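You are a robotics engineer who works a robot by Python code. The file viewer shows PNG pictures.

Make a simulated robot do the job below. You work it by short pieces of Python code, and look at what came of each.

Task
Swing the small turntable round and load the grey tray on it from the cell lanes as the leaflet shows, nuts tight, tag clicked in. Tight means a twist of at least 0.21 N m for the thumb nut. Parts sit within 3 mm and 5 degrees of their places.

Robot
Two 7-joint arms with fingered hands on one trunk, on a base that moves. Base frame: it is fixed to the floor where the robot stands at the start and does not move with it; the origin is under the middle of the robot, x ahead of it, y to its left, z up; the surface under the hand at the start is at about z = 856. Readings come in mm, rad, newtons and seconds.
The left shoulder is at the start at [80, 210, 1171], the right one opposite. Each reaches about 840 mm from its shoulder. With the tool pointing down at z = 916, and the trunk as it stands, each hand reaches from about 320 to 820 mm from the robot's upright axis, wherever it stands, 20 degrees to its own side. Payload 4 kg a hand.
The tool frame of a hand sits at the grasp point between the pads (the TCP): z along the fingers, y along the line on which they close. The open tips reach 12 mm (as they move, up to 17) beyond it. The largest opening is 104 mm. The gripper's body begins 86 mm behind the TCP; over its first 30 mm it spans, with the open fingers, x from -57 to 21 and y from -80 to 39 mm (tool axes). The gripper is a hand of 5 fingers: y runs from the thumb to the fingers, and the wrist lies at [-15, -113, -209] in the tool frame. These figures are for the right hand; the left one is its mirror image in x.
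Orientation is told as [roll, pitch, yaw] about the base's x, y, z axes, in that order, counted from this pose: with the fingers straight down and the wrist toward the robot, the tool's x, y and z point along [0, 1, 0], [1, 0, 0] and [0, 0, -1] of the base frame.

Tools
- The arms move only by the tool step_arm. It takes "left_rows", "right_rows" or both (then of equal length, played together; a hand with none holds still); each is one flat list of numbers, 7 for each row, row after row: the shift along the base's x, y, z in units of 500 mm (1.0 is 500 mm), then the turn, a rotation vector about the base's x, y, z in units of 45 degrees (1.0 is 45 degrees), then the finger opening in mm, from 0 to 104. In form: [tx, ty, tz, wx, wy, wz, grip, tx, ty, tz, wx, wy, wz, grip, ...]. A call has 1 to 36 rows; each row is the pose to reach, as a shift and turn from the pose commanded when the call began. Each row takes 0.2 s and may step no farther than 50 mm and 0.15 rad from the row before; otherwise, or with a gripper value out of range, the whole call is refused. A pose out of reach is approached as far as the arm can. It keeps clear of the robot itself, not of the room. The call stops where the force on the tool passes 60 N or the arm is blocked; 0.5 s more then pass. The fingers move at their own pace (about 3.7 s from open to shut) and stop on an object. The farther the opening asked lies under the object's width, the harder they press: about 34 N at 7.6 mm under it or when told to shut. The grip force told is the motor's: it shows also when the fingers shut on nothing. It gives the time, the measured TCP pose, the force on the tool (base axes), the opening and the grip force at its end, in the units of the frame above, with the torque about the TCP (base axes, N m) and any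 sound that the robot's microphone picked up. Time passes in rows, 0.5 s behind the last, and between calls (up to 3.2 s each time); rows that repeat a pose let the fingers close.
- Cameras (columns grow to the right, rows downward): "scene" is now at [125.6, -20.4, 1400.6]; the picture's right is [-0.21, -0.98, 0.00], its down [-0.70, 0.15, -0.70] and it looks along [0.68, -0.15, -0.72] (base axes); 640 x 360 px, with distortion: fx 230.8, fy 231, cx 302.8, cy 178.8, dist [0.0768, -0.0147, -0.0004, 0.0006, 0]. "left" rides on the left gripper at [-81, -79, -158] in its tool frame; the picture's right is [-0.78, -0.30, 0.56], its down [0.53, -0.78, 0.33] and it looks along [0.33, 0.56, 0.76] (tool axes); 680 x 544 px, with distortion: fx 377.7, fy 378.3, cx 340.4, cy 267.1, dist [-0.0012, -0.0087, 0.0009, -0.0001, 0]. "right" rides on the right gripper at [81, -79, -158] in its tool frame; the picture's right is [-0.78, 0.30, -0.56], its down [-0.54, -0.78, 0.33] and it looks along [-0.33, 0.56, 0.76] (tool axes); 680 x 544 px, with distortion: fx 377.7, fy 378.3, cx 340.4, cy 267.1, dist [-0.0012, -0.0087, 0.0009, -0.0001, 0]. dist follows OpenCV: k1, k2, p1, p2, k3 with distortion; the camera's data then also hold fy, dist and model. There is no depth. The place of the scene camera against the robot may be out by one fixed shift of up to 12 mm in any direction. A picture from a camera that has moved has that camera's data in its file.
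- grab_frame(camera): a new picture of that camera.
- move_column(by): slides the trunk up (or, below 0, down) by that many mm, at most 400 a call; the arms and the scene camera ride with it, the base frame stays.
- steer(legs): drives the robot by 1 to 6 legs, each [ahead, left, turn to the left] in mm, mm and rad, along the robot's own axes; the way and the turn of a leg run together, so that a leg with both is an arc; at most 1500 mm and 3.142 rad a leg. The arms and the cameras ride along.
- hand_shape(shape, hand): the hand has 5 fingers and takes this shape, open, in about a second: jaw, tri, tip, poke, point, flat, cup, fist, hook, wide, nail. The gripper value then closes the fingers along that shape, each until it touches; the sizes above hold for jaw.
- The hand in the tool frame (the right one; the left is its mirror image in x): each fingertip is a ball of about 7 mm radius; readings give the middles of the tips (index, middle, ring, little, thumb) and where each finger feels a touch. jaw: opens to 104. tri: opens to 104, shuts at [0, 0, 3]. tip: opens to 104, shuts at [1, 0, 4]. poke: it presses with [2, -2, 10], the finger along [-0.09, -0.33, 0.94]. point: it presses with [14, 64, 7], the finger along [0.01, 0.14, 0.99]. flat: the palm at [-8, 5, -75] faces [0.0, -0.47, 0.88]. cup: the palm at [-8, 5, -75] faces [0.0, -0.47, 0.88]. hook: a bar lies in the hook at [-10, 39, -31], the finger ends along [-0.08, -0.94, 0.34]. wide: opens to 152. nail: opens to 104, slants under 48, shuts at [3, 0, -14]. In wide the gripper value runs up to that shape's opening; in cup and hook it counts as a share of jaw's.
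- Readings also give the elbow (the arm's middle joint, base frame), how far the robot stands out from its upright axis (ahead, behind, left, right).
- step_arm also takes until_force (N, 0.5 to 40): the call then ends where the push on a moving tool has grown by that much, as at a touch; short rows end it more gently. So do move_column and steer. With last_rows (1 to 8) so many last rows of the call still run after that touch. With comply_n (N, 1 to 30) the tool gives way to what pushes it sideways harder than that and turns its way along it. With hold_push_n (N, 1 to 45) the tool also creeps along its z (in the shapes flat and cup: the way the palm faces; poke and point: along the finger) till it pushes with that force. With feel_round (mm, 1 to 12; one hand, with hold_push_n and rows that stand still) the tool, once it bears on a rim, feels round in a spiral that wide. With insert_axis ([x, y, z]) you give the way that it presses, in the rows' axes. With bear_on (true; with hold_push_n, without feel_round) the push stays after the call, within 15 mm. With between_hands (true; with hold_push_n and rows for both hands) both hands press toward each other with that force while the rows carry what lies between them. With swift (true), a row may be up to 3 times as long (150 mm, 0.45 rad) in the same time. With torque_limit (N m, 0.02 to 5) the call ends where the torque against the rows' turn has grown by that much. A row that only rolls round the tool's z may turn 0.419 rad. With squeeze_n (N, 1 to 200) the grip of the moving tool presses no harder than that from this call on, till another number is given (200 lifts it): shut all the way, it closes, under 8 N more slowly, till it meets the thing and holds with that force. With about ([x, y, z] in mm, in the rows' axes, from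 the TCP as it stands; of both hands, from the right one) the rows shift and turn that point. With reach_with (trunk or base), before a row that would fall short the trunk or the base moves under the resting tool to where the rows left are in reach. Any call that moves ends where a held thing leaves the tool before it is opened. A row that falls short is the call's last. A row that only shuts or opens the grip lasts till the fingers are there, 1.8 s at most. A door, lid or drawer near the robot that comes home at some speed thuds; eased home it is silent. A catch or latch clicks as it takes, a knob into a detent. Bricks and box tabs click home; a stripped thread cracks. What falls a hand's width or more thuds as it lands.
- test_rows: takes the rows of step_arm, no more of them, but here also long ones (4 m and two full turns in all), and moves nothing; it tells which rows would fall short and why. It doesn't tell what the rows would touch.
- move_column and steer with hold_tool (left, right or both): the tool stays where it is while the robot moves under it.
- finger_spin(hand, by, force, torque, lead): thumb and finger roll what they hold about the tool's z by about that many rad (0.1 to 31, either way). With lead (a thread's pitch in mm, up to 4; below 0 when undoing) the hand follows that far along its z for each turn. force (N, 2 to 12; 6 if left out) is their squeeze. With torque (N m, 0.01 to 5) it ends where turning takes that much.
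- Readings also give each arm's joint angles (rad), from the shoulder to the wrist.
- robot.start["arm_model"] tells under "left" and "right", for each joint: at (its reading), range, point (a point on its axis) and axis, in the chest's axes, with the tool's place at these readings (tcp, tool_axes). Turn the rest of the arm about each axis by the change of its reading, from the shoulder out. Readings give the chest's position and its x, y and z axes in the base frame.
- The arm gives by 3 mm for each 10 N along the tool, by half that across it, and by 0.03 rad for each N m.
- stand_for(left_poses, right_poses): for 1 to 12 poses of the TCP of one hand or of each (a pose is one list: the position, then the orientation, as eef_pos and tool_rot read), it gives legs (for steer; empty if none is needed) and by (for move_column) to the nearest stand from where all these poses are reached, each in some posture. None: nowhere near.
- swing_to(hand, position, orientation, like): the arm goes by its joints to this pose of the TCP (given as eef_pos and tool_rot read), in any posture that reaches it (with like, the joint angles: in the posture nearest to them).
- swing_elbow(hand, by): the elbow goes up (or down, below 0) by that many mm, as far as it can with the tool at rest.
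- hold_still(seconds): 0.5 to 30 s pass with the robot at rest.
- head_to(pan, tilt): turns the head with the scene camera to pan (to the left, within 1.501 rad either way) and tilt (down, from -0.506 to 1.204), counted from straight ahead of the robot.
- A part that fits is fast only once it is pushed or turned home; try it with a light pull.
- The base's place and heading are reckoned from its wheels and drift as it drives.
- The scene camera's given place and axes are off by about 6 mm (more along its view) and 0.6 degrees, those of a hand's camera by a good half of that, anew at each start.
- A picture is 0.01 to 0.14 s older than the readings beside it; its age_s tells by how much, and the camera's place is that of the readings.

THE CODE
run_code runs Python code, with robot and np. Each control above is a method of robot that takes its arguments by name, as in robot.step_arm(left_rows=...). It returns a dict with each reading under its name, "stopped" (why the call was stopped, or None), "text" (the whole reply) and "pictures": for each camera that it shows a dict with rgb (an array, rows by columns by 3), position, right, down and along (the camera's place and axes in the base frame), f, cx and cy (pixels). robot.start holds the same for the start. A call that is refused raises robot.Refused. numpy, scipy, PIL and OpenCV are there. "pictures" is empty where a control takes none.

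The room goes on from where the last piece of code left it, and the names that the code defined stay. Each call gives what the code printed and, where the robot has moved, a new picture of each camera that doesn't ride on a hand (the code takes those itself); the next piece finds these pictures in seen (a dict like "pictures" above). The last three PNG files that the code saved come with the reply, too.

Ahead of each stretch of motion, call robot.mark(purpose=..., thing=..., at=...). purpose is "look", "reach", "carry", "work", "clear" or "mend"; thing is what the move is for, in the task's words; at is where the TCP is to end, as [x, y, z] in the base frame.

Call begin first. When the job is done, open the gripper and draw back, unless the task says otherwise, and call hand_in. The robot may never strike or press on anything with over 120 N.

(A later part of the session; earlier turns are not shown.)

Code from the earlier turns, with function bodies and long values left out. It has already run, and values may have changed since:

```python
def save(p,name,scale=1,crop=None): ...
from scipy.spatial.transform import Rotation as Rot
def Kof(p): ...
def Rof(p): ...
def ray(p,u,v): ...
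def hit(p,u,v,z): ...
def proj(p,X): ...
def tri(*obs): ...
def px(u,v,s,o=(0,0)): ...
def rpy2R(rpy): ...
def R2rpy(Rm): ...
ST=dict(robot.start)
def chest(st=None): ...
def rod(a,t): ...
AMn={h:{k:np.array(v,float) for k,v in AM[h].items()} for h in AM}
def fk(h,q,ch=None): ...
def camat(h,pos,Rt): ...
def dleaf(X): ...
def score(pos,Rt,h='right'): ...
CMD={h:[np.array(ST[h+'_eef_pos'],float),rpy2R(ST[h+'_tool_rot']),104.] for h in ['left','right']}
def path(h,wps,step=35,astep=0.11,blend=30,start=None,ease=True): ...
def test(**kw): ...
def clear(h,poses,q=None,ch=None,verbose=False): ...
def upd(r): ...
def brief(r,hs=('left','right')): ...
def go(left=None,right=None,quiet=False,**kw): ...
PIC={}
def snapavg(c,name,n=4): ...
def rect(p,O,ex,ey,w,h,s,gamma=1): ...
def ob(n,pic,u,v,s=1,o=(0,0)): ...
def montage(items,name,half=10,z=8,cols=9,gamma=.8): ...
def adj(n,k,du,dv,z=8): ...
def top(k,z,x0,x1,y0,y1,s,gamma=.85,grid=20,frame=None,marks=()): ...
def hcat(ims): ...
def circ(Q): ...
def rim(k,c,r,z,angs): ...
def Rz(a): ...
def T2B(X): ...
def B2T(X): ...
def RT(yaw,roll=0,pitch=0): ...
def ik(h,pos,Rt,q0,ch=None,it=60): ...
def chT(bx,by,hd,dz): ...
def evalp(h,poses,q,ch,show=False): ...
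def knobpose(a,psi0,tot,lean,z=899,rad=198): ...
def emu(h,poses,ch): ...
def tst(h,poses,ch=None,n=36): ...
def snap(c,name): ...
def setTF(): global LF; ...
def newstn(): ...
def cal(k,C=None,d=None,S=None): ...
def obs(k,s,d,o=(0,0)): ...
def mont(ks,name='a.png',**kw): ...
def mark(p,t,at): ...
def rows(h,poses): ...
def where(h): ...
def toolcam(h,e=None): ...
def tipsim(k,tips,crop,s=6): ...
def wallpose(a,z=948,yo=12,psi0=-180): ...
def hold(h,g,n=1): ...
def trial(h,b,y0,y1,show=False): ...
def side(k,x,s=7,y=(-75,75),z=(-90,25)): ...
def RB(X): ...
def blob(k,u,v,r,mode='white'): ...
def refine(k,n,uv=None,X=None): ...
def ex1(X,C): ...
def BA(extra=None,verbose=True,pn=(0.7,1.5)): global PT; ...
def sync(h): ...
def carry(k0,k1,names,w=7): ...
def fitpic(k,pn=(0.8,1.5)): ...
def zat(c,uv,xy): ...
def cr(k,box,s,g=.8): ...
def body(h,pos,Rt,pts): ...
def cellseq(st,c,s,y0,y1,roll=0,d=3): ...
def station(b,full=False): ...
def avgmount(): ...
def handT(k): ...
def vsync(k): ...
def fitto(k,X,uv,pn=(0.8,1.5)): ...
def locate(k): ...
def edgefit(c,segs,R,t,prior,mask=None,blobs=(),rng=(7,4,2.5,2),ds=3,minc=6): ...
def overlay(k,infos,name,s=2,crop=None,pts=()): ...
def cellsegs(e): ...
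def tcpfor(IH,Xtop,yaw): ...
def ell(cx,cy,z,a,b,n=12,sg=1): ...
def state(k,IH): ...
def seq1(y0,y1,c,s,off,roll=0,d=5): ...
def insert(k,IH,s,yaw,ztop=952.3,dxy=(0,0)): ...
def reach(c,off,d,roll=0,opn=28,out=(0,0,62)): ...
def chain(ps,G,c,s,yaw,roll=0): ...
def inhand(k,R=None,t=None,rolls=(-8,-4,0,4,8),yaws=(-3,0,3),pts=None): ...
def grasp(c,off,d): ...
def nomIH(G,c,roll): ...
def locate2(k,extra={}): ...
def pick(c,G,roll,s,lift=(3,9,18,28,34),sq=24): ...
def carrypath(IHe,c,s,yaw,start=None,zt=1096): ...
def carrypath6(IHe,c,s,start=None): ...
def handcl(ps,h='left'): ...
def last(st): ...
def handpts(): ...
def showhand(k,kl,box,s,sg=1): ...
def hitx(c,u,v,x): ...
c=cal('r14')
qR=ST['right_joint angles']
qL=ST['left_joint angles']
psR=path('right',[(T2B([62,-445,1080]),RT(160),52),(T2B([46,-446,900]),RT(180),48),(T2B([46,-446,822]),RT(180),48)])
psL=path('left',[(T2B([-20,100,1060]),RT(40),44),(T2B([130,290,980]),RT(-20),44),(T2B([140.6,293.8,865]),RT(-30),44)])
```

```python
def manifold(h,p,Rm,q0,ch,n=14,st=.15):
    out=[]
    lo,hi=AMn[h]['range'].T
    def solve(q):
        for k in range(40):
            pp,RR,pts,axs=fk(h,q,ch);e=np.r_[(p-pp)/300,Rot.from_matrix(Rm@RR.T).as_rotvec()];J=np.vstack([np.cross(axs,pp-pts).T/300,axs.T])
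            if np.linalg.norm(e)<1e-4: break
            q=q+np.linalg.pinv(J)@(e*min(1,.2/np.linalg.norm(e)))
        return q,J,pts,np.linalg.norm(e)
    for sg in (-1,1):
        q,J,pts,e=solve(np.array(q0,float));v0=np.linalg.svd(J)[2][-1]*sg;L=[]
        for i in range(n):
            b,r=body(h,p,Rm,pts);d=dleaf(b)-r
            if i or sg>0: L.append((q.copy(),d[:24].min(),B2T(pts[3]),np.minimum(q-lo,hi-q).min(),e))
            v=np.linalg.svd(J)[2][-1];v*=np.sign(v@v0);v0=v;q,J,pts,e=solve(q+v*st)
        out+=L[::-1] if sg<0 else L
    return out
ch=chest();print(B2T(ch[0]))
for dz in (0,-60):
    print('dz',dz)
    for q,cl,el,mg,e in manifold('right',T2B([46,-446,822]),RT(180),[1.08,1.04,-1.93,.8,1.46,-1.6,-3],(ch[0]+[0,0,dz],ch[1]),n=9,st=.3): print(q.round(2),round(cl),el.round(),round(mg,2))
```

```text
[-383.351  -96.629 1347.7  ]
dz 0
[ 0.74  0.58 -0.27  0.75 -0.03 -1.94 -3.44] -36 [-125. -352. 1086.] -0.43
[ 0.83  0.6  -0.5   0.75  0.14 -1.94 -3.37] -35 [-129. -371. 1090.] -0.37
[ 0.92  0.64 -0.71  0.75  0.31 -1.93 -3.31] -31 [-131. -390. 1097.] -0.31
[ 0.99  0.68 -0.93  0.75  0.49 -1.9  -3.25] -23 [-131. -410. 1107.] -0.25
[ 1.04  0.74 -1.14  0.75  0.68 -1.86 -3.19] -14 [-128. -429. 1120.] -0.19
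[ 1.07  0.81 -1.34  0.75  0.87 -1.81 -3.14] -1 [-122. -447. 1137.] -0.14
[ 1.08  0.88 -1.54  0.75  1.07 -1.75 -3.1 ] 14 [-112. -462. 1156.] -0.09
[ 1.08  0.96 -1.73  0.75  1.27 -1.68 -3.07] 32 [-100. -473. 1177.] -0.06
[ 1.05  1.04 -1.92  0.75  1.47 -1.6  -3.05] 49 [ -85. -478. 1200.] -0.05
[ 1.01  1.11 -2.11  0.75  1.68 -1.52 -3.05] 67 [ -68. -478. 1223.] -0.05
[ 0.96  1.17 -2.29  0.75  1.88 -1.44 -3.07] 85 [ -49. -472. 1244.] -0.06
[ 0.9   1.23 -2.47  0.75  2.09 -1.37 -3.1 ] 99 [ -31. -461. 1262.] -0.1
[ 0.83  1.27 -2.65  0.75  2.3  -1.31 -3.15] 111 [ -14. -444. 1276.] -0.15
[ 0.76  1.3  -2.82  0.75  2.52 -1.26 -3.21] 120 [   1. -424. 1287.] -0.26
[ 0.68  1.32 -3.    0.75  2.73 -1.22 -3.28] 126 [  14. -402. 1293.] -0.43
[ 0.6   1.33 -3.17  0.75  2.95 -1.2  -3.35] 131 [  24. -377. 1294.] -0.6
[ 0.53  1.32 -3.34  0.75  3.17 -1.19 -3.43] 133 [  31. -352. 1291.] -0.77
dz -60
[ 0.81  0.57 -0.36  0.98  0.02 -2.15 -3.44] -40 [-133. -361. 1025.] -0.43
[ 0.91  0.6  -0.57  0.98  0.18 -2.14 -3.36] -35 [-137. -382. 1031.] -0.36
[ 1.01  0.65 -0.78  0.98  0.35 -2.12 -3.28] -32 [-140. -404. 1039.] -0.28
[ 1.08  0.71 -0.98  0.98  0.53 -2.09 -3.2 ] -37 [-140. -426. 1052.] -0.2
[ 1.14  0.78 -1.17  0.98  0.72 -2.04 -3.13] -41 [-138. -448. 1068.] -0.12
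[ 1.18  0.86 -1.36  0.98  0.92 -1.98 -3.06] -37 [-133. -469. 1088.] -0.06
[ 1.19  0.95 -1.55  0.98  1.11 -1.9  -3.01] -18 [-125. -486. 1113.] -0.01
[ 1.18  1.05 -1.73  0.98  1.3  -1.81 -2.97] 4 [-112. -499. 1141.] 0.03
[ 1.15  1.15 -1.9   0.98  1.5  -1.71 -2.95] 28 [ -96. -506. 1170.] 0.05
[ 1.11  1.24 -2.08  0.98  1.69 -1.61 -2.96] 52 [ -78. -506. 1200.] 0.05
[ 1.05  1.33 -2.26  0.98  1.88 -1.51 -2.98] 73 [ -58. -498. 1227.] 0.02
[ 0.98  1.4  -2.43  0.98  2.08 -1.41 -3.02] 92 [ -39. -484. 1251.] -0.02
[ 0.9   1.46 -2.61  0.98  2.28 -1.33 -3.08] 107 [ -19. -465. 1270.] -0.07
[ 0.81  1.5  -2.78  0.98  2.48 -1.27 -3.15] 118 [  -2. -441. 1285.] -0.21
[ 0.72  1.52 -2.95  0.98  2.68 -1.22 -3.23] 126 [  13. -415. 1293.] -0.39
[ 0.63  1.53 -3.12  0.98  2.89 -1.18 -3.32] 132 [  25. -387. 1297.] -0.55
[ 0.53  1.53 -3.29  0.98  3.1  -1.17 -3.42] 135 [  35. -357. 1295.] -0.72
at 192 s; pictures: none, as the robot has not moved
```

```python
for dz in (-50,-80):
    ch2=(ch[0]+[0,0,dz],ch[1]);D=np.array([0,0,dz])
    st=[CMD['right'][0]+D,CMD['right'][1],56]
    psR=path('right',[(T2B([85,-445,1080]),RT(165),52),(T2B([52,-446,900]),RT(180),48),(T2B([46,-446,821]),RT(181),48)],start=st)
    print(dz,tst('right',[(p-D,R,g) for p,R,g in psR])); o=evalp('right',psR,qR,ch2);print(o)
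    ps2=path('right',[(T2B([50,-446,880]),RT(180)),(T2B([85,-440,1060]),RT(180)),(T2B([60,-200,1090]),RT(180)),(T2B([10,-4,1060]),RT(180)),(T2B([-49,-4,1000]),RT(180)),(T2B([-49,-4,960]),RT(180))],start=psR[-1])
    print(dz,tst('right',[(p-D,R,g) for p,R,g in psR+ps2])); o=evalp('right',ps2[::3]+ps2[-1:],o[3],ch2,dz==-50);print(o)
    st=[CMD['left'][0]+D,CMD['left'][1],40]
    for yw in (-60,-90):
        psL=path('left',[(T2B([-20,100,1060]),RT(40),44),(T2B([130,290,980]),RT(-20),44),(T2B([168,367,813]),RT(-30),44),(T2B([130,320,980]),RT(-50),44),(T2B([15,205,1015]),RT(yw)),(T2B([-48,142,975]),RT(yw))],start=st)
        print(dz,'L',yw,tst('left',[(p-D,R,g) for p,R,g in psL]));print(evalp('left',psL,qL,ch2))
```

```text
-50 every row is in reach
(np.float64(64.03837633419073), np.float64(2.039697012177133e-06), np.float64(0.015687296318770638), array([ 1.066,  1.26 , -2.174,  0.949,  1.77 , -1.544, -2.986]))
-50 every row is in reach
[  47. -446.  838.] cl 72 16 e 0.0 [ 1.09  1.29 -2.15  1.    1.76 -1.58 -2.96] elb [ -70. -505. 1225.] wr [ 160. -430. 1047.]
[  61. -444.  939.] cl 73 28 e 0.0 [ 1.14  1.49 -2.04  1.16  1.85 -1.74 -2.89] elb [ -78. -521. 1282.] wr [ 175. -429. 1148.]
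[  81. -440. 1038.] cl 70 29 e 0.0 [ 1.13  1.69 -1.95  1.19  1.99 -1.9  -2.88] elb [ -77. -517. 1340.] wr [ 194. -425. 1247.]
[  77. -361. 1070.] cl 75 29 e 0.0 [ 1.02  1.78 -1.92  1.31  2.16 -1.88 -2.66] elb [ -57. -495. 1365.] wr [ 190. -346. 1279.]
[  66. -261. 1082.] cl 67 30 e 0.0 [ 0.83  1.81 -1.9   1.38  2.3  -1.8  -2.42] elb [ -22. -452. 1375.] wr [ 180. -246. 1292.]
[  50. -161. 1084.] cl 64 30 e 0.0 [ 0.6   1.8  -1.88  1.37  2.38 -1.72 -2.21] elb [  12. -394. 1371.] wr [ 164. -146. 1293.]
[  25.  -64. 1069.] cl 121 29 e 0.0 [ 0.34  1.74 -1.88  1.28  2.41 -1.62 -2.05] elb [  37. -321. 1354.] wr [ 139.  -49. 1278.]
[ -18.   -4. 1032.] cl 165 29 e 0.0 [ 0.17  1.66 -1.91  1.27  2.39 -1.49 -1.95] elb [  43. -271. 1331.] wr [  96.   11. 1241.]
[-49.  -4. 960.] cl 114 35 e 0.0 [ 0.14  1.53 -2.    1.31  2.3  -1.32 -1.94] elb [  45. -262. 1293.] wr [  65.   11. 1169.]
[-49.  -4. 960.] cl 114 35 e 0.0 [ 0.14  1.53 -2.    1.31  2.3  -1.32 -1.94] elb [  45. -262. 1293.] wr [  65.   11. 1169.]
(np.float64(63.61164696141181), np.float64(1.6783825490720673e-06), np.float64(0.03809013481445245), array([ 0.144,  1.528, -1.998,  1.314,  2.303, -1.321, -1.942]))
-50 L -60 every row is in reach
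(np.float64(51.52261459922329), np.float64(0.0003117595732086211), np.float64(0.021332882269140097), array([-0.802,  1.414,  1.912,  1.888, -0.906, -1.813, -2.463]))
-50 L -90 every row is in reach
(np.float64(51.72231359822453), np.float64(5.518128635348074e-05), np.float64(0.0025190490143369715), array([-0.684,  1.558,  1.986,  1.668, -1.325, -1.78 , -2.851]))
-80 every row is in reach
(np.float64(59.92560845561444), np.float64(1.488356244793626e-06), np.float64(0.04773661870353596), array([ 1.094,  1.339, -2.175,  1.041,  1.808, -1.57 , -2.954]))
-80 every row is in reach
(np.float64(63.61164696141181), np.float64(1.5297332449797971e-06), np.float64(0.06710481955693526), array([ 0.145,  1.625, -2.012,  1.352,  2.391, -1.329, -1.939]))
-80 L -60 every row is in reach
(np.float64(40.12631528839596), np.float64(1.1792087608260076e-06), np.float64(0.013221463978036141), array([-0.782,  1.56 ,  1.902,  1.924, -1.05 , -1.785, -2.492]))
-80 L -90 every row is in reach
(np.float64(40.36382704108492), np.float64(0.0001975670164116959), np.float64(0.01786933691612913), array([-0.672,  1.688,  1.998,  1.702, -1.446, -1.755, -2.847]))
at 192 s; pictures: scene
```

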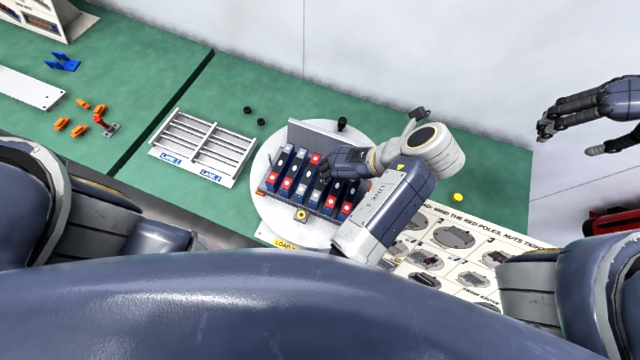

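```python
print([k for k in PIC['l46'] if k!='rgb'])
for k in ('s0','s1','s2','s5','s6','s7','s8','s13','s17','s21'):
    print(k,cal(k)['position'].round(),PIC[k].get('stn'))
print([ (k,ST[k]) for k in ST if 'stands' in k or 'out' in k])
c=cal('l46')
for uv in ((620,962),(330,1005),(270,1080)):
    print([hit(c,*px(*uv,2),z).round() for z in (300,600,800,1000)])
print(robot.start['text'][:1500])
```

```text
['position', 'right', 'down', 'along', 'f', 'cx', 'cy', 'fy', 'dist', 'model', 'age_s', 'tcp', 'Rt', 'cam', 'stn', 'M', 'd']
s0 [-547.  -64. 1397.] 0
s1 [-548.  -66. 1396.] 0
s2 [-369.  -70. 1576.] 1
s5 [-372.  -71. 1577.] 1
s6 [-373.  -69. 1577.] 1
s7 [-284. -202. 1577.] 2
s8 [-285. -201. 1577.] 2
s13 [-281. -201. 1576.] 2
s17 [-309.  -69. 1553.] 3
s21 [-308.  -74. 1554.] 3
[('stands out', [438.0, 270.0, 287.0, 585.0]), ("right joints allow a turn about the tool's z of", [2.967, -1.047]), ("left joints allow a turn about the tool's z of", [3.142, -1.571])]
[array([-654.,    3.,  300.]), array([-420.,  -50.,  600.]), array([-265.,  -84.,  800.]), array([-109., -119., 1000.])]
[array([-1262.,   147.,   300.]), array([-823.,   46.,  600.]), array([-531.,  -21.,  800.]), array([-238.,  -89., 1000.])]
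[array([-1439.,    87.,   300.]), array([-940.,    6.,  600.]), array([-608.,  -48.,  800.]), array([-276., -101., 1000.])]
t: 0.0
left_eef_pos: [584.1, 190.1, 1129.5]
left_tool_rot: [0.001, 0.0, -0.001]
left_wrist_force: [0.3, 0.4, -0.1]
left_ft_torque: [-0.03, 0.02, -0.01]
left_width: 103.4
left_grip_force: 0.0
left_shape: jaw
left_fingertips: [[-5.7, 58.2, 3.3], [11.3, 59.9, 4.7], [28.2, 60.4, -0.1], [42.8, 57.1, -19.4], [0.1, -59.2, 1.8]]
left_joint angles: [0.237, 1.302, -0.351, 1.454, 0.391, -2.018, 0.278]
left_elbow: [355.2, 283.1, 1074.1]
right_eef_pos: [540.6, -241.4, 1152.9]
right_tool_rot: [0.003, 0.001, 0.0]
right_wrist_force: [-0.1, -0.3, -0.4]
right_ft_torque: [0.02, -0.01, -0.02]
right_width: 103.8
right_grip_force: 0.1
right_shape: jaw
right_fingertips: [[6.4, 57.6, 3.5], [-11.0, 58.6, 4.5], [-28.3, 58.8, 0.0], [-43.4, 57.1, -18.2], [0.1, -58.5, 1.5]]
right_joint angles: [0.574, 1.415, -0.553, 1.571, 0.808, -2.016, 0.424]
right_elbow: [322.4, -381.1, 1106.6]
trunk travel left (down, up): [-546.0, 294.0]
robot x, y, heading: [-1.8, 3.6, 0.001]
stands out: [660.0, 270.0, 346.0, 452.0]
chest position: [3.4, -1.2, 1169.8]
chest axes: [[1.0, 0.0, -0.0032], [0.0, 1.0, 0.0003], [0.0032, -0.0003, 1.0]]
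head pan, tilt: [-0.216, 0.798]
at 192 s; pictures: none, as the robot has not moved
```

```python
psR=path('right',[(T2B([85,-440,1110]),RT(160),52),(T2B([56,-446,975]),RT(180),48)],astep=.1,blend=50)
psL=path('left',[(T2B([-30,90,1075]),RT(45),44),(T2B([125,285,1040]),RT(-20),44),(T2B([140.6,293.8,945]),RT(-30),44)],astep=.125,blend=60)
print(len(psR),len(psL));print(tst('right',psR),tst('left',psL));print(evalp('right',psR,qR,ch),evalp('left',psL,qL,ch))
assert 'every row' in tst('right',psR) and 'every row' in tst('left',psL)
mark('reach','bar',T2B([56,-446,905]))
r=go(left=psL,right=psR);where('left');where('right');print(B2T(ST['right_elbow']),B2T(ST['left_elbow']))
snap('right','r47');snap('left','l47');hcat([cr('l47',(0,0,680,544),1.4),cr('r47',(0,0,680,544),1.4)]).save('a.png')
```

```text
18 19
every row is in reach every row is in reach
(np.float64(53.50010363020289), np.float64(9.623895212041911e-07), np.float64(0.09136271358558501), array([ 1.123,  1.512, -2.132,  1.161,  1.914, -1.664, -2.911])) (np.float64(73.59299858387344), np.float64(4.93638845879964e-07), np.float64(0.11539388782201687), array([-0.16 ,  0.863,  0.961,  0.95 , -0.036, -1.425, -1.411]))
t: 196.4 | left_eef_pos: [867.7, 134.5, 944.6] | left_tool_rot: [0.001, 0.0, -0.796] | left_wrist_force: [0.0, 0.9, 0.1] | left_ft_torque: [-0.02, 0.01, 0.01] | left_width: 43.7 | left_grip_force: 0.0 | left_shape: jaw | left_joint angles: [-0.185, 0.864, 0.997, 0.976, -0.054, -1.428, -1.422] | left_elbow: [551.2, 56.3, 1146.9] | right_eef_pos: [582.1, -552.2, 977.6] | right_tool_rot: [-0.003, -0.003, 2.862] | right_wrist_force: [0.2, 0.8, 0.2] | right_ft_torque: [0.0, 0.01, 0.02] | right_width: 48.4 | right_grip_force: 0.0 | right_shape: jaw | right_joint angles: [1.18, 1.447, -2.016, 1.187, 1.796, -1.737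, -2.882] | right_elbow: [424.2, -592.1, 1321.1] | left joints allow a turn about the tool's z of: [0.698, -2.618] | right joints allow a turn about the tool's z of: [2.793, -0.175] | robot x, y, heading: [255.3, -96.6, -0.016] | chest position: [258.1, -96.7, 1349.4]
left T pos [140.8 294.6 944.6] rpy [  0.1   0.  -29.7] F [-0.2  0.9  0.1] Tq [-0.02  0.    0.01] w 43.7 gf 0.0 tips [[-5.5, 29.5, 4.1], [10.8, 28.5, 3.8], [28.0, 29.1, 0.4], [42.0, 31.3, -12.0], [-0.1, -28.7, 2.6]]
right T pos [  54.1 -444.   977.6] rpy [ -0.2  -0.2 179.9] F [-0.   0.8  0.2] Tq [-0.    0.01  0.02] w 48.4 gf 0.0 tips [[6.4, 31.0, 4.1], [-11.4, 32.1, 3.4], [-28.4, 31.7, 0.9], [-42.1, 34.2, -12.3], [-0.7, -32.3, 2.7]]
[ -86.869 -525.651 1321.1  ] [-142.235  132.746 1146.9  ]
at 196 s; pictures: scene, a.png
```

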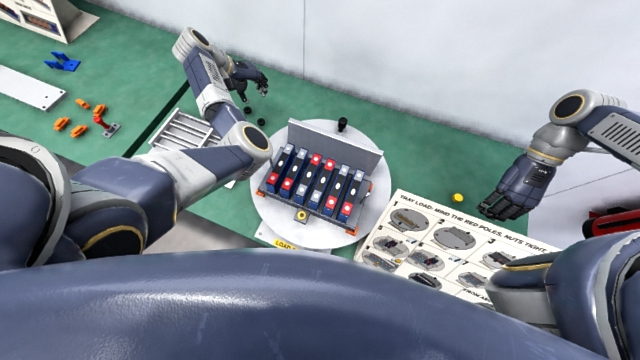

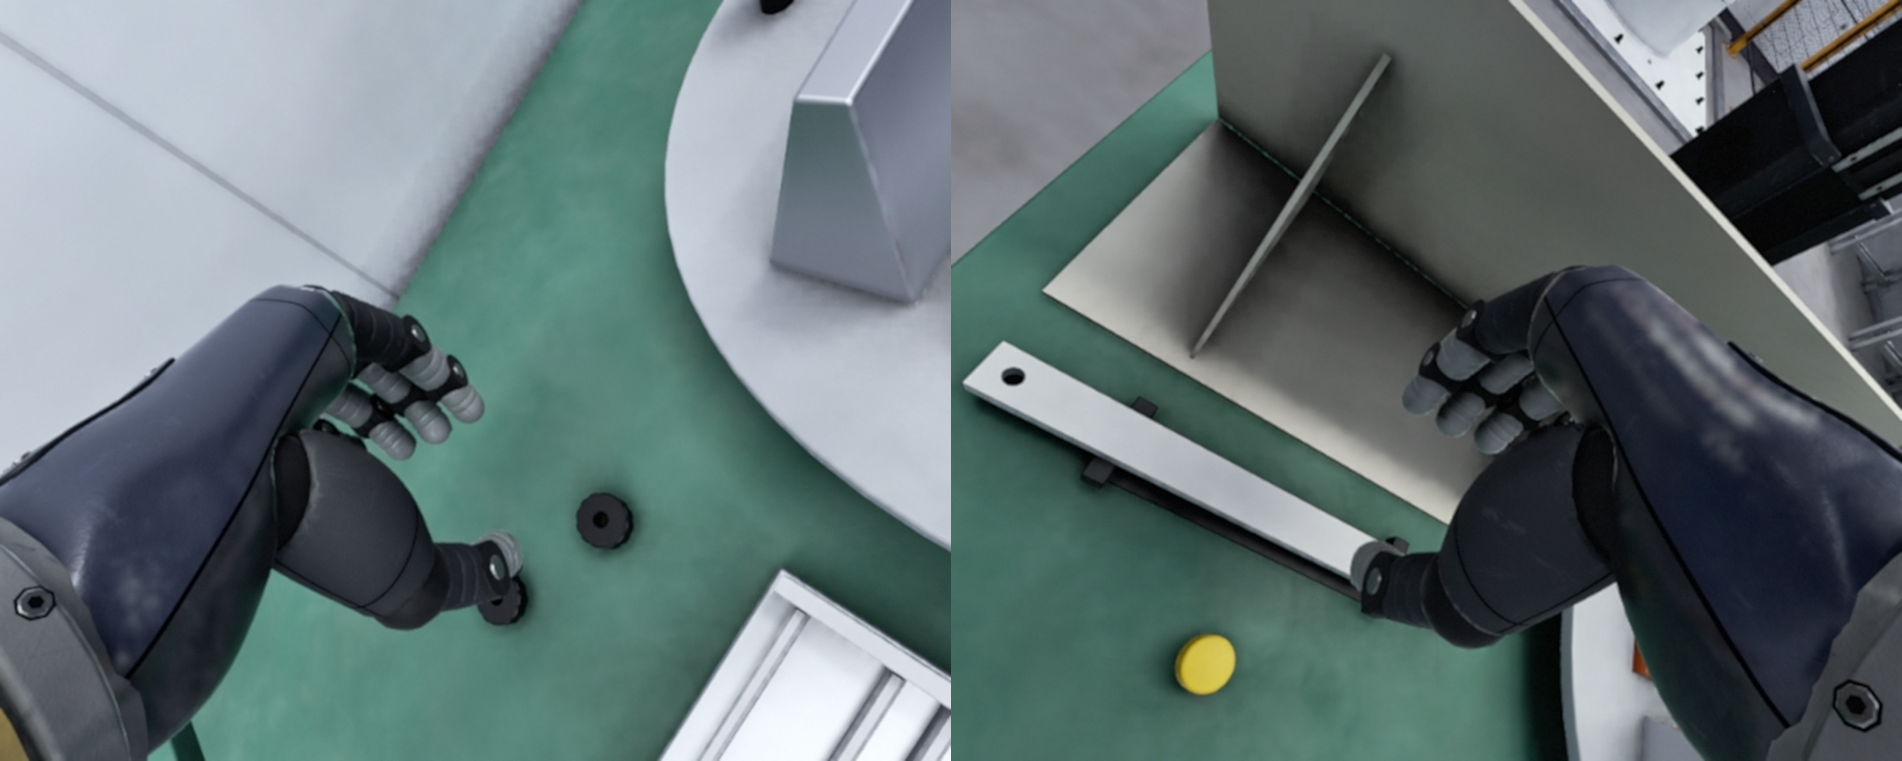

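```python
snapavg('right','r47');snapavg('left','l47')
r=robot.move_column(by=-70);upd(r);print(r['stopped'])
mark('reach','thumb nut',T2B([140.6,293.8,875]))
r=robot.hand_shape(shape='tip',hand='left');upd(r);brief(r,('left','right'))
sync('left');sync('right');where('left');where('right');print(CMD['left'][2],CMD['right'][2])
snapavg('right','r48');snapavg('left','l48');save(PIC['l48'],'a.png',2);save(PIC['r48'],'b.png',2)
```

```text
None
t: 198.7 | left_eef_pos: [869.2, 133.6, 875.1] | left_tool_rot: [0.001, 0.0, -0.793] | left_wrist_force: [-0.4, -0.2, -0.3] | left_ft_torque: [-0.01, 0.0, -0.03] | left_width: 97.7 | left_grip_force: 0.1 | left_shape: tip | left_joint angles: [-0.185, 0.862, 0.997, 0.977, -0.052, -1.428, -1.421] | left_elbow: [551.0, 53.3, 1072.5] | right_eef_pos: [582.6, -553.2, 906.8] | right_tool_rot: [-0.003, -0.004, 2.862] | right_wrist_force: [0.7, -0.6, 0.1] | right_ft_torque: [-0.01, 0.01, -0.01] | right_width: 48.4 | right_grip_force: 0.2 | right_shape: jaw | right_joint angles: [1.176, 1.45, -2.021, 1.183, 1.803, -1.731, -2.883] | right_elbow: [425.1, -591.5, 1254.0] | robot x, y, heading: [255.3, -96.6, -0.016] | chest position: [258.0, -97.3, 1279.2]
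left T pos [142.5 294.2 875.1] rpy [  0.1   0.  -29.5] F [-0.3 -0.3 -0.3] Tq [-0.01 -0.   -0.03] w 97.7 gf 0.1 tips [[-0.3, 57.0, 3.2], [9.6, -2.6, -43.2], [24.3, -7.4, -53.3], [35.7, -9.1, -57.7], [-1.2, -58.7, 2.7]]
right T pos [  54.8 -444.9  906.8] rpy [ -0.2  -0.2 179.9] F [ 0.8 -0.4  0.1] Tq [-0.01  0.01 -0.01] w 48.4 gf 0.2 tips [[6.4, 31.0, 4.1], [-11.4, 32.1, 3.4], [-28.4, 31.7, 0.9], [-42.1, 34.2, -12.3], [-0.7, -32.3, 2.7]]
44.0 48.0
at 202 s; pictures: scene, a.png, b.png
```

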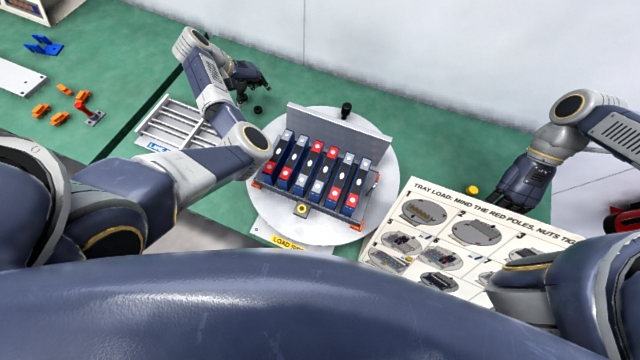

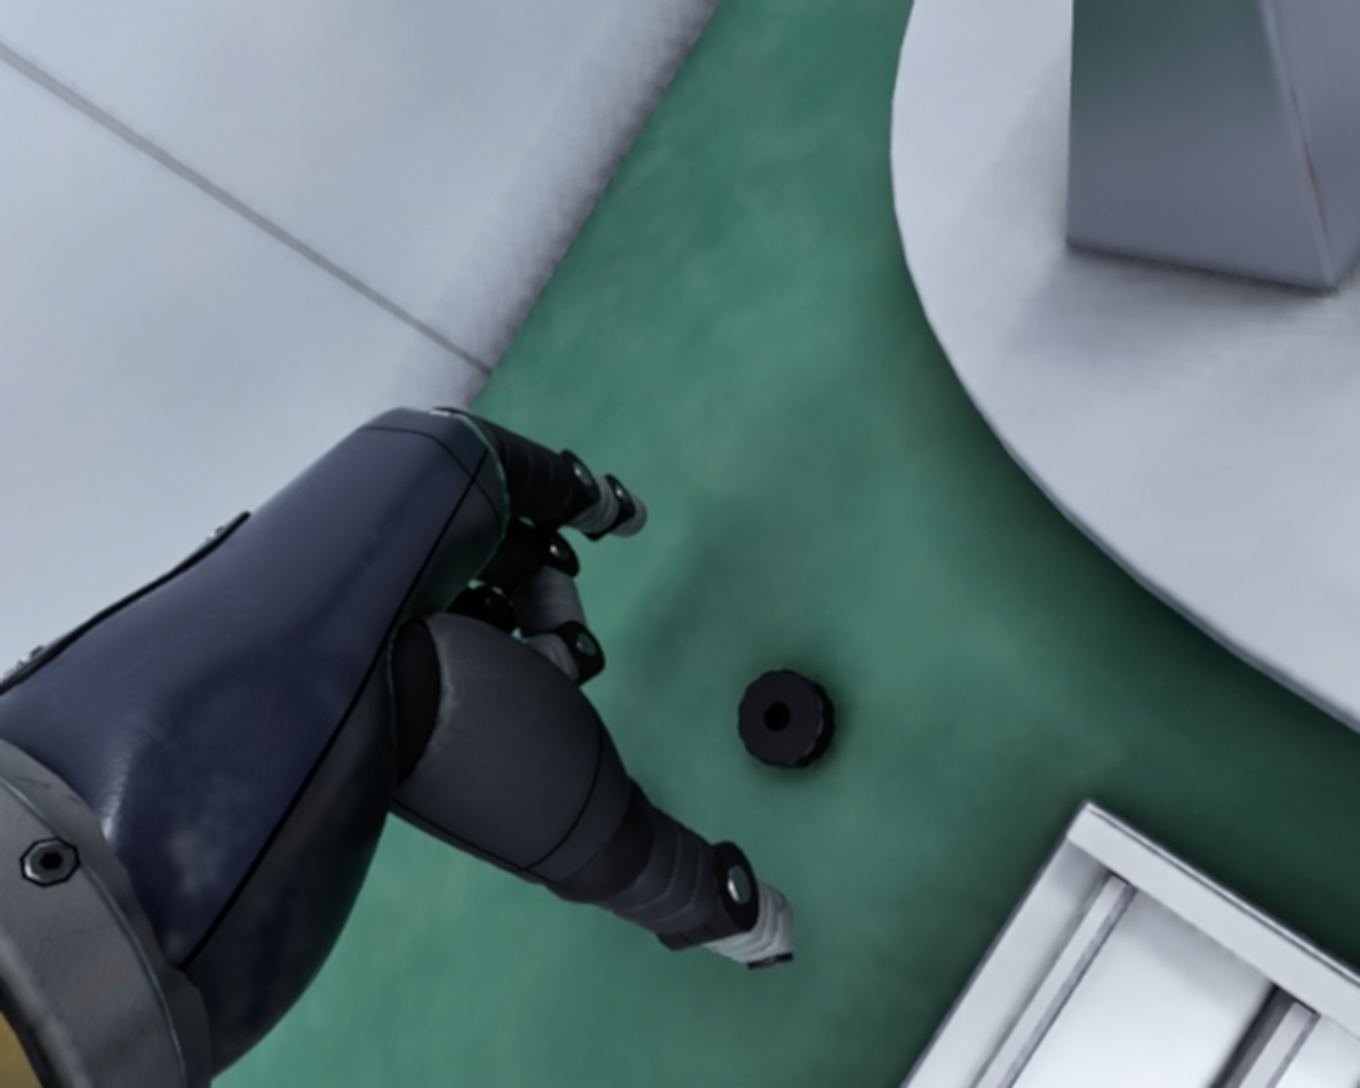

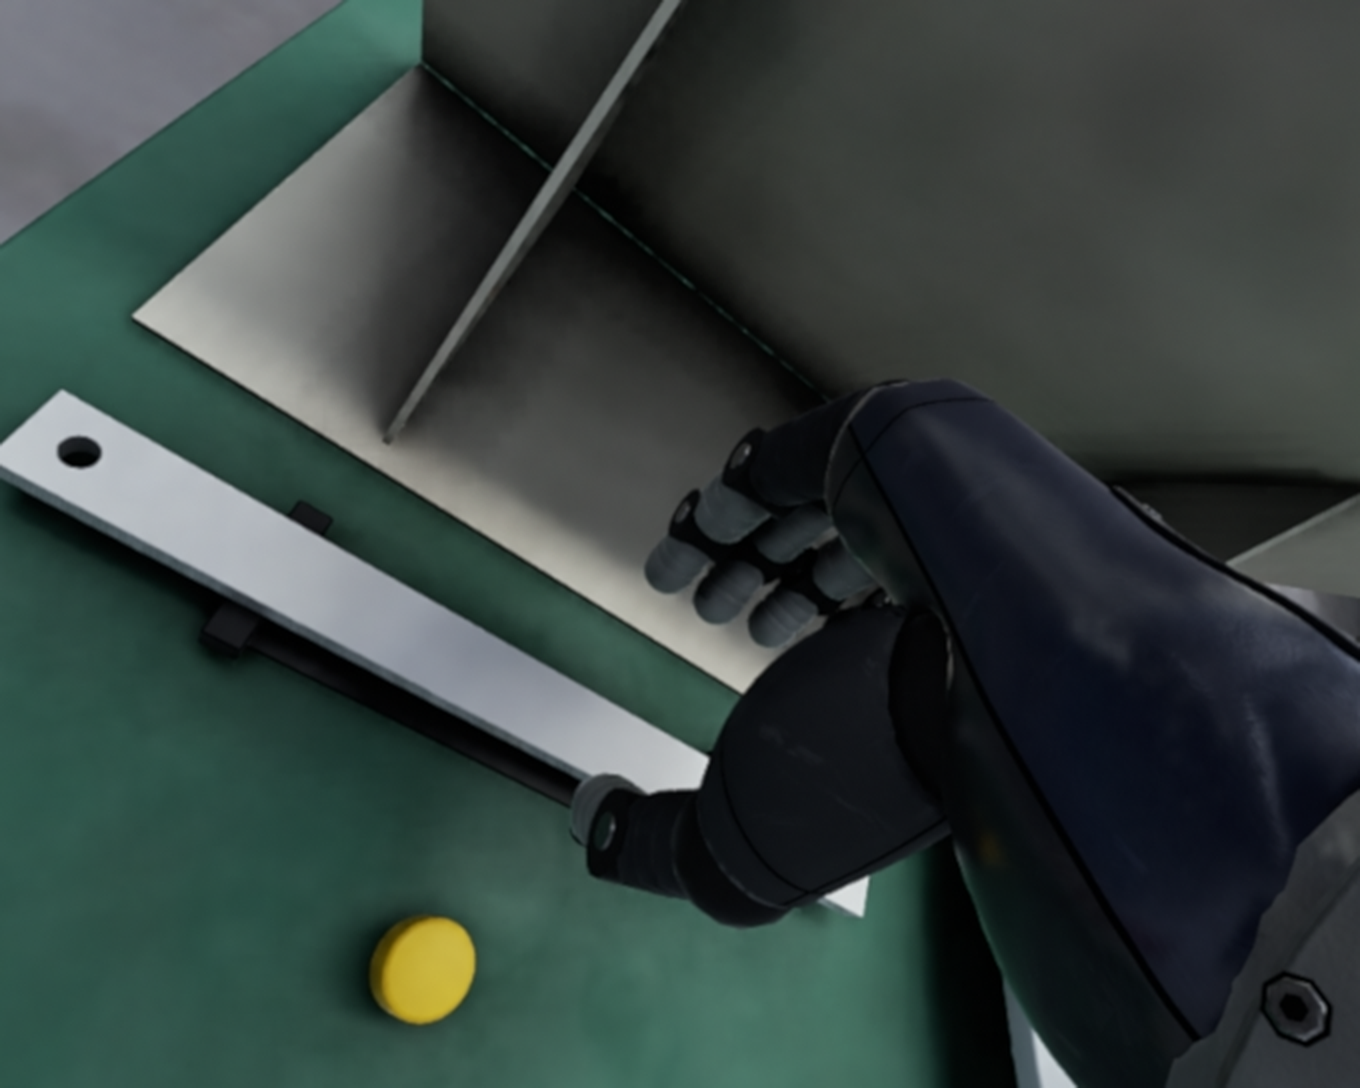

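```python
CMD['left'][2]=98
c=cal('r48')
for n,uv,z in (('hole',(79.5,451.5),823.5),('corner',(62,390),823.5),('cornerL',(862,915),823.5),('e1',(700,748),823.5),('e2',(570,773),823.5),('e3',(20,478),823.5),('tag',(429,968),818.5)):
    print(n,hit(c,*px(*uv,2),z).round(1))
print(handT('r48')[0].round(1))
b47=blob('r47',44.5,268.5,8,'dark');b48=blob('r48',39.5,225.5,10,'dark');print(b47,b48,tri((cal('r47'),*b47),(cal('r48'),*b48)))
hcat([top('r48',823.5,10,150,-620,-270,2.8),top('r47',823.5,10,150,-620,-270,2.8)]).save('a.png')
hcat([top('l48',816.5,115,165,270,320,16,.45,5),top('l47',816.5,115,165,270,320,16,.45,5)]).save('b.png')
hcat([cr('l48',(360,325,430,395),12,.4),cr('r48',(10,190,80,260),12,.5)]).save('c.png')
print(handT('l48')[0].round(1))
```

```text
hole [  46.2 -591.3  823.5]
corner [  33.6 -604.9  823.5]
cornerL [  58.5 -285.9  823.5]
e1 [  31.7 -379.1  823.5]
e2 [  61.7 -424.3  823.5]
e3 [  59.8 -596.6  823.5]
tag [ 126.  -440.6  818.5]
[  55.8 -445.4  906.3]
(np.float64(44.080775690064016), np.float64(268.78808498084686)) (np.float64(39.201452708224735), np.float64(225.65962376748269)) (array([  40.011, -596.785,  805.242]), array([0.117, 0.117]))
[141.5 294.2 875.3]
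at 202 s; pictures: a.png, b.png, c.png
```

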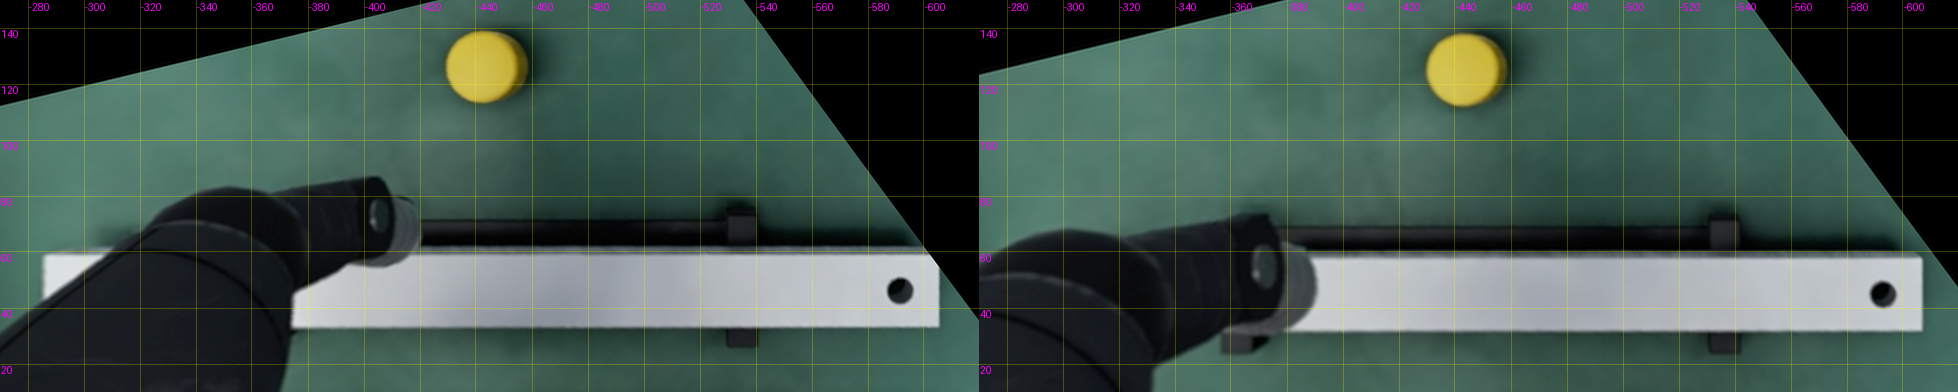

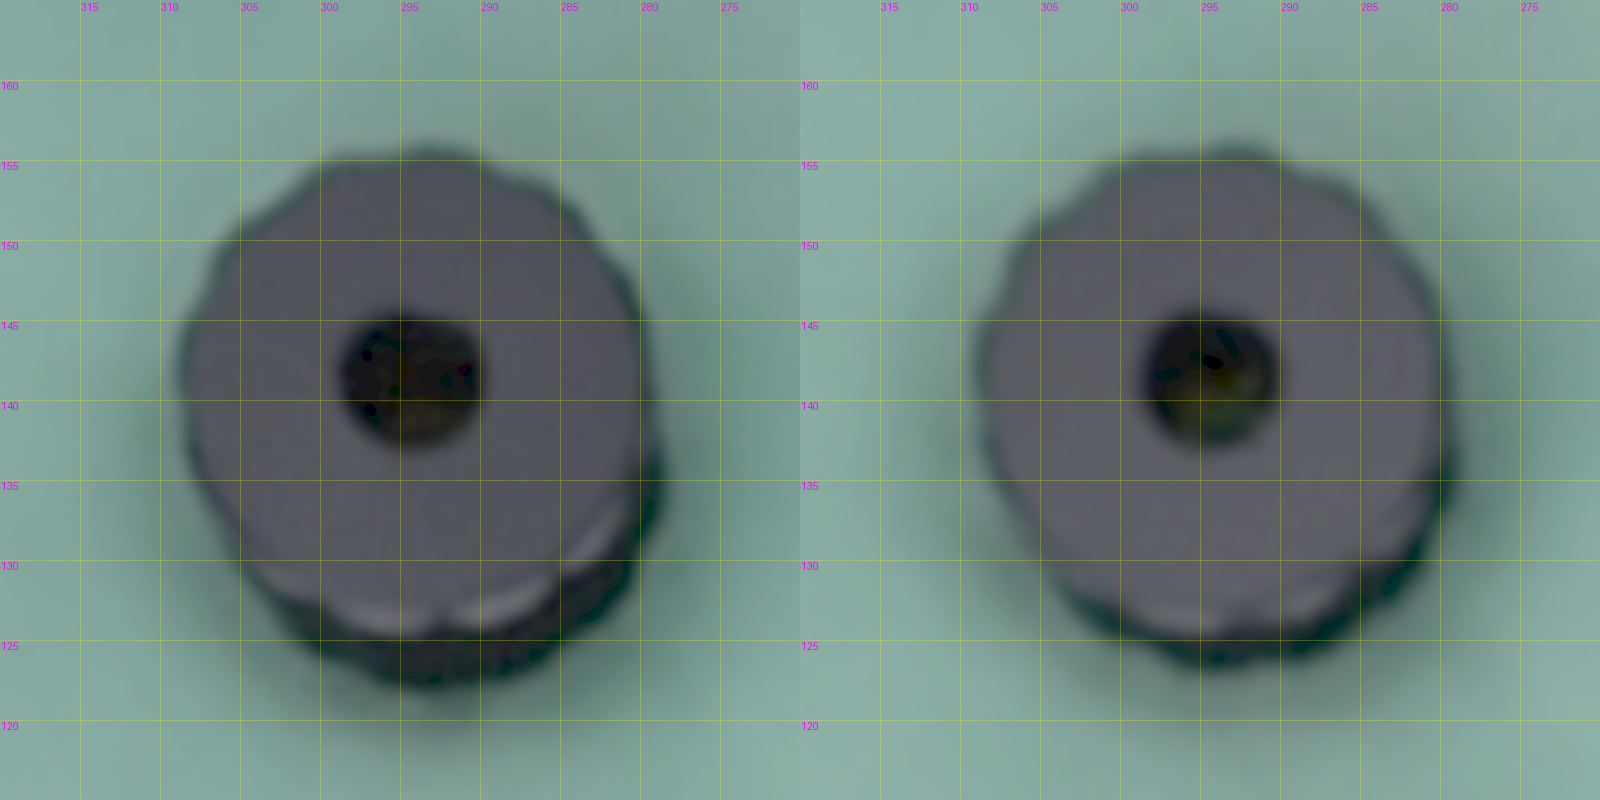

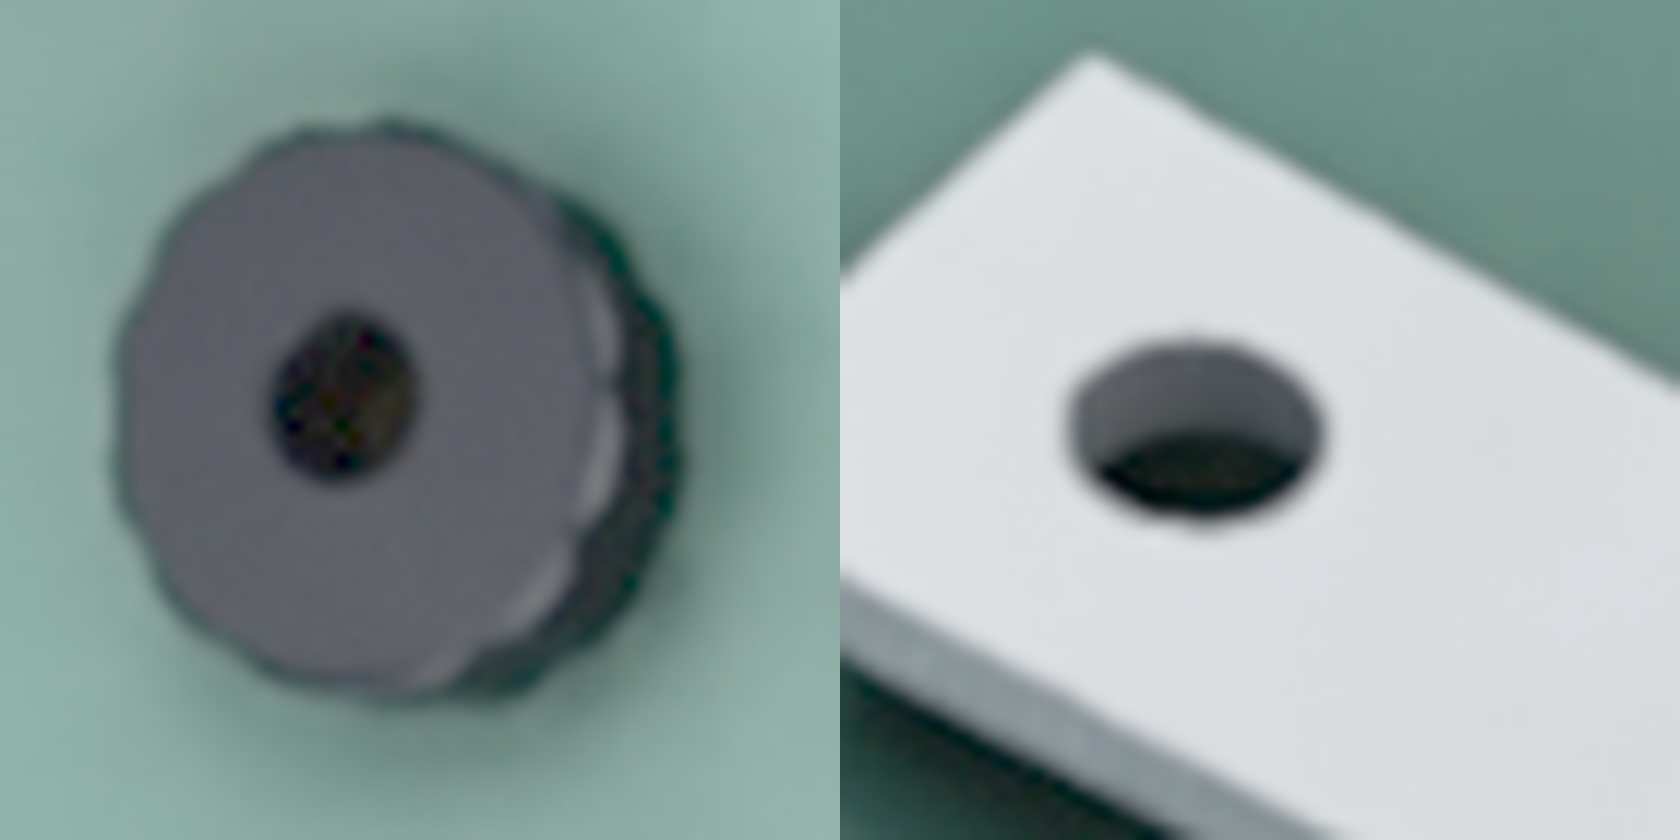

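```python
vsync('r48');vsync('l48')
Rl=RT(-30);pl=T2B([141.2,294.2,815.3])-Rl@[-.9,-.3,0]
psL=path('left',[(pl+[0,0,22],Rl,60),(pl,Rl,42)],step=6.5,blend=0)
psR=path('right',[(T2B([46.3,-450.5,850]),RT(180.5),46,12),(T2B([46,-450.5,821.3]),RT(180.5),42,7)],blend=10)
print(len(psL),len(psR),tst('right',psR),tst('left',psL));print(evalp('right',psR,ST['right_joint angles'],chest()))
assert 'every row' in tst('right',psR) and 'every row' in tst('left',psL)
mark('reach','bar',psR[-1][0])
r=go(left=psL,right=psR);where('left');where('right');print(B2T(ST['right_elbow']))
snapavg('right','r49');snapavg('left','l49');hcat([cr('l49',(240,220,440,420),4.5,.6),cr('r49',(0,100,480,500),2.25)]).save('a.png')
hcat([top('r49',823.5,10,100,-620,-400,5),top('l49',816.5,115,165,270,320,12,.45,5)]).save('b.png')
print(handT('r49')[0].round(1),handT('l49')[0].round(1))
```

```text
seen hand at [  55.8 -445.4  906.3] [ -0.1  -0.1 179.9]
seen hand at [141.5 294.2 875.3] [  0.1  -0.1 -29.6]
11 10 every row is in reach every row is in reach
(np.float64(41.86355507208272), np.float64(1.5911948468796095e-06), np.float64(0.039417136630746086), array([ 1.142,  1.231, -2.023,  1.   ,  1.628, -1.651, -2.963]))
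t: 207.6 | left_eef_pos: [868.2, 134.4, 814.4] | left_tool_rot: [0.001, 0.002, -0.803] | left_wrist_force: [0.0, 0.3, 0.0] | left_ft_torque: [-0.02, 0.03, -0.01] | left_width: 38.5 | left_grip_force: 0.1 | left_shape: tip | left_joint angles: [-0.117, 0.826, 0.991, 0.789, -0.017, -1.265, -1.492] | left_elbow: [547.4, 67.6, 1065.5] | right_eef_pos: [571.9, -556.3, 822.0] | right_tool_rot: [-0.001, 0.001, 2.877] | right_wrist_force: [-0.5, 0.4, -0.1] | right_ft_torque: [0.01, -0.01, 0.0] | right_width: 42.0 | right_grip_force: 0.1 | right_shape: jaw | right_joint angles: [1.136, 1.278, -2.098, 1.028, 1.703, -1.604, -2.96] | right_elbow: [430.5, -579.8, 1203.4] | left joints allow a turn about the tool's z of: [0.524, -2.443] | right joints allow a turn about the tool's z of: [2.793, 0.0] | robot x, y, heading: [255.3, -96.6, -0.016] | chest position: [258.0, -97.3, 1277.7]
left T pos [141.3 294.6 814.4] rpy [  0.1   0.1 -30.1] F [-0.1  0.3  0. ] Tq [-0.03  0.02 -0.01] w 38.5 gf 0.1 tips [[-1.3, 22.4, 3.2], [8.5, -3.1, -48.0], [25.5, -6.8, -56.1], [35.4, -8.9, -62.0], [-0.6, -26.1, 2.2]]
right T pos [  45.4 -450.8  822. ] rpy [  -0.1    0.1 -179.3] F [-0.6  0.2 -0.1] Tq [ 0.01 -0.01  0.  ] w 42.0 gf 0.1 tips [[6.3, 27.5, 4.6], [-10.8, 27.7, 3.9], [-27.8, 29.1, 1.2], [-41.8, 32.1, -12.6], [0.3, -28.6, 3.1]]
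[ -84.177 -512.096 1203.4  ]
[  45.2 -451.2  822. ] [142.8 294.3 815.9]
at 208 s; pictures: scene, a.png, b.png
```

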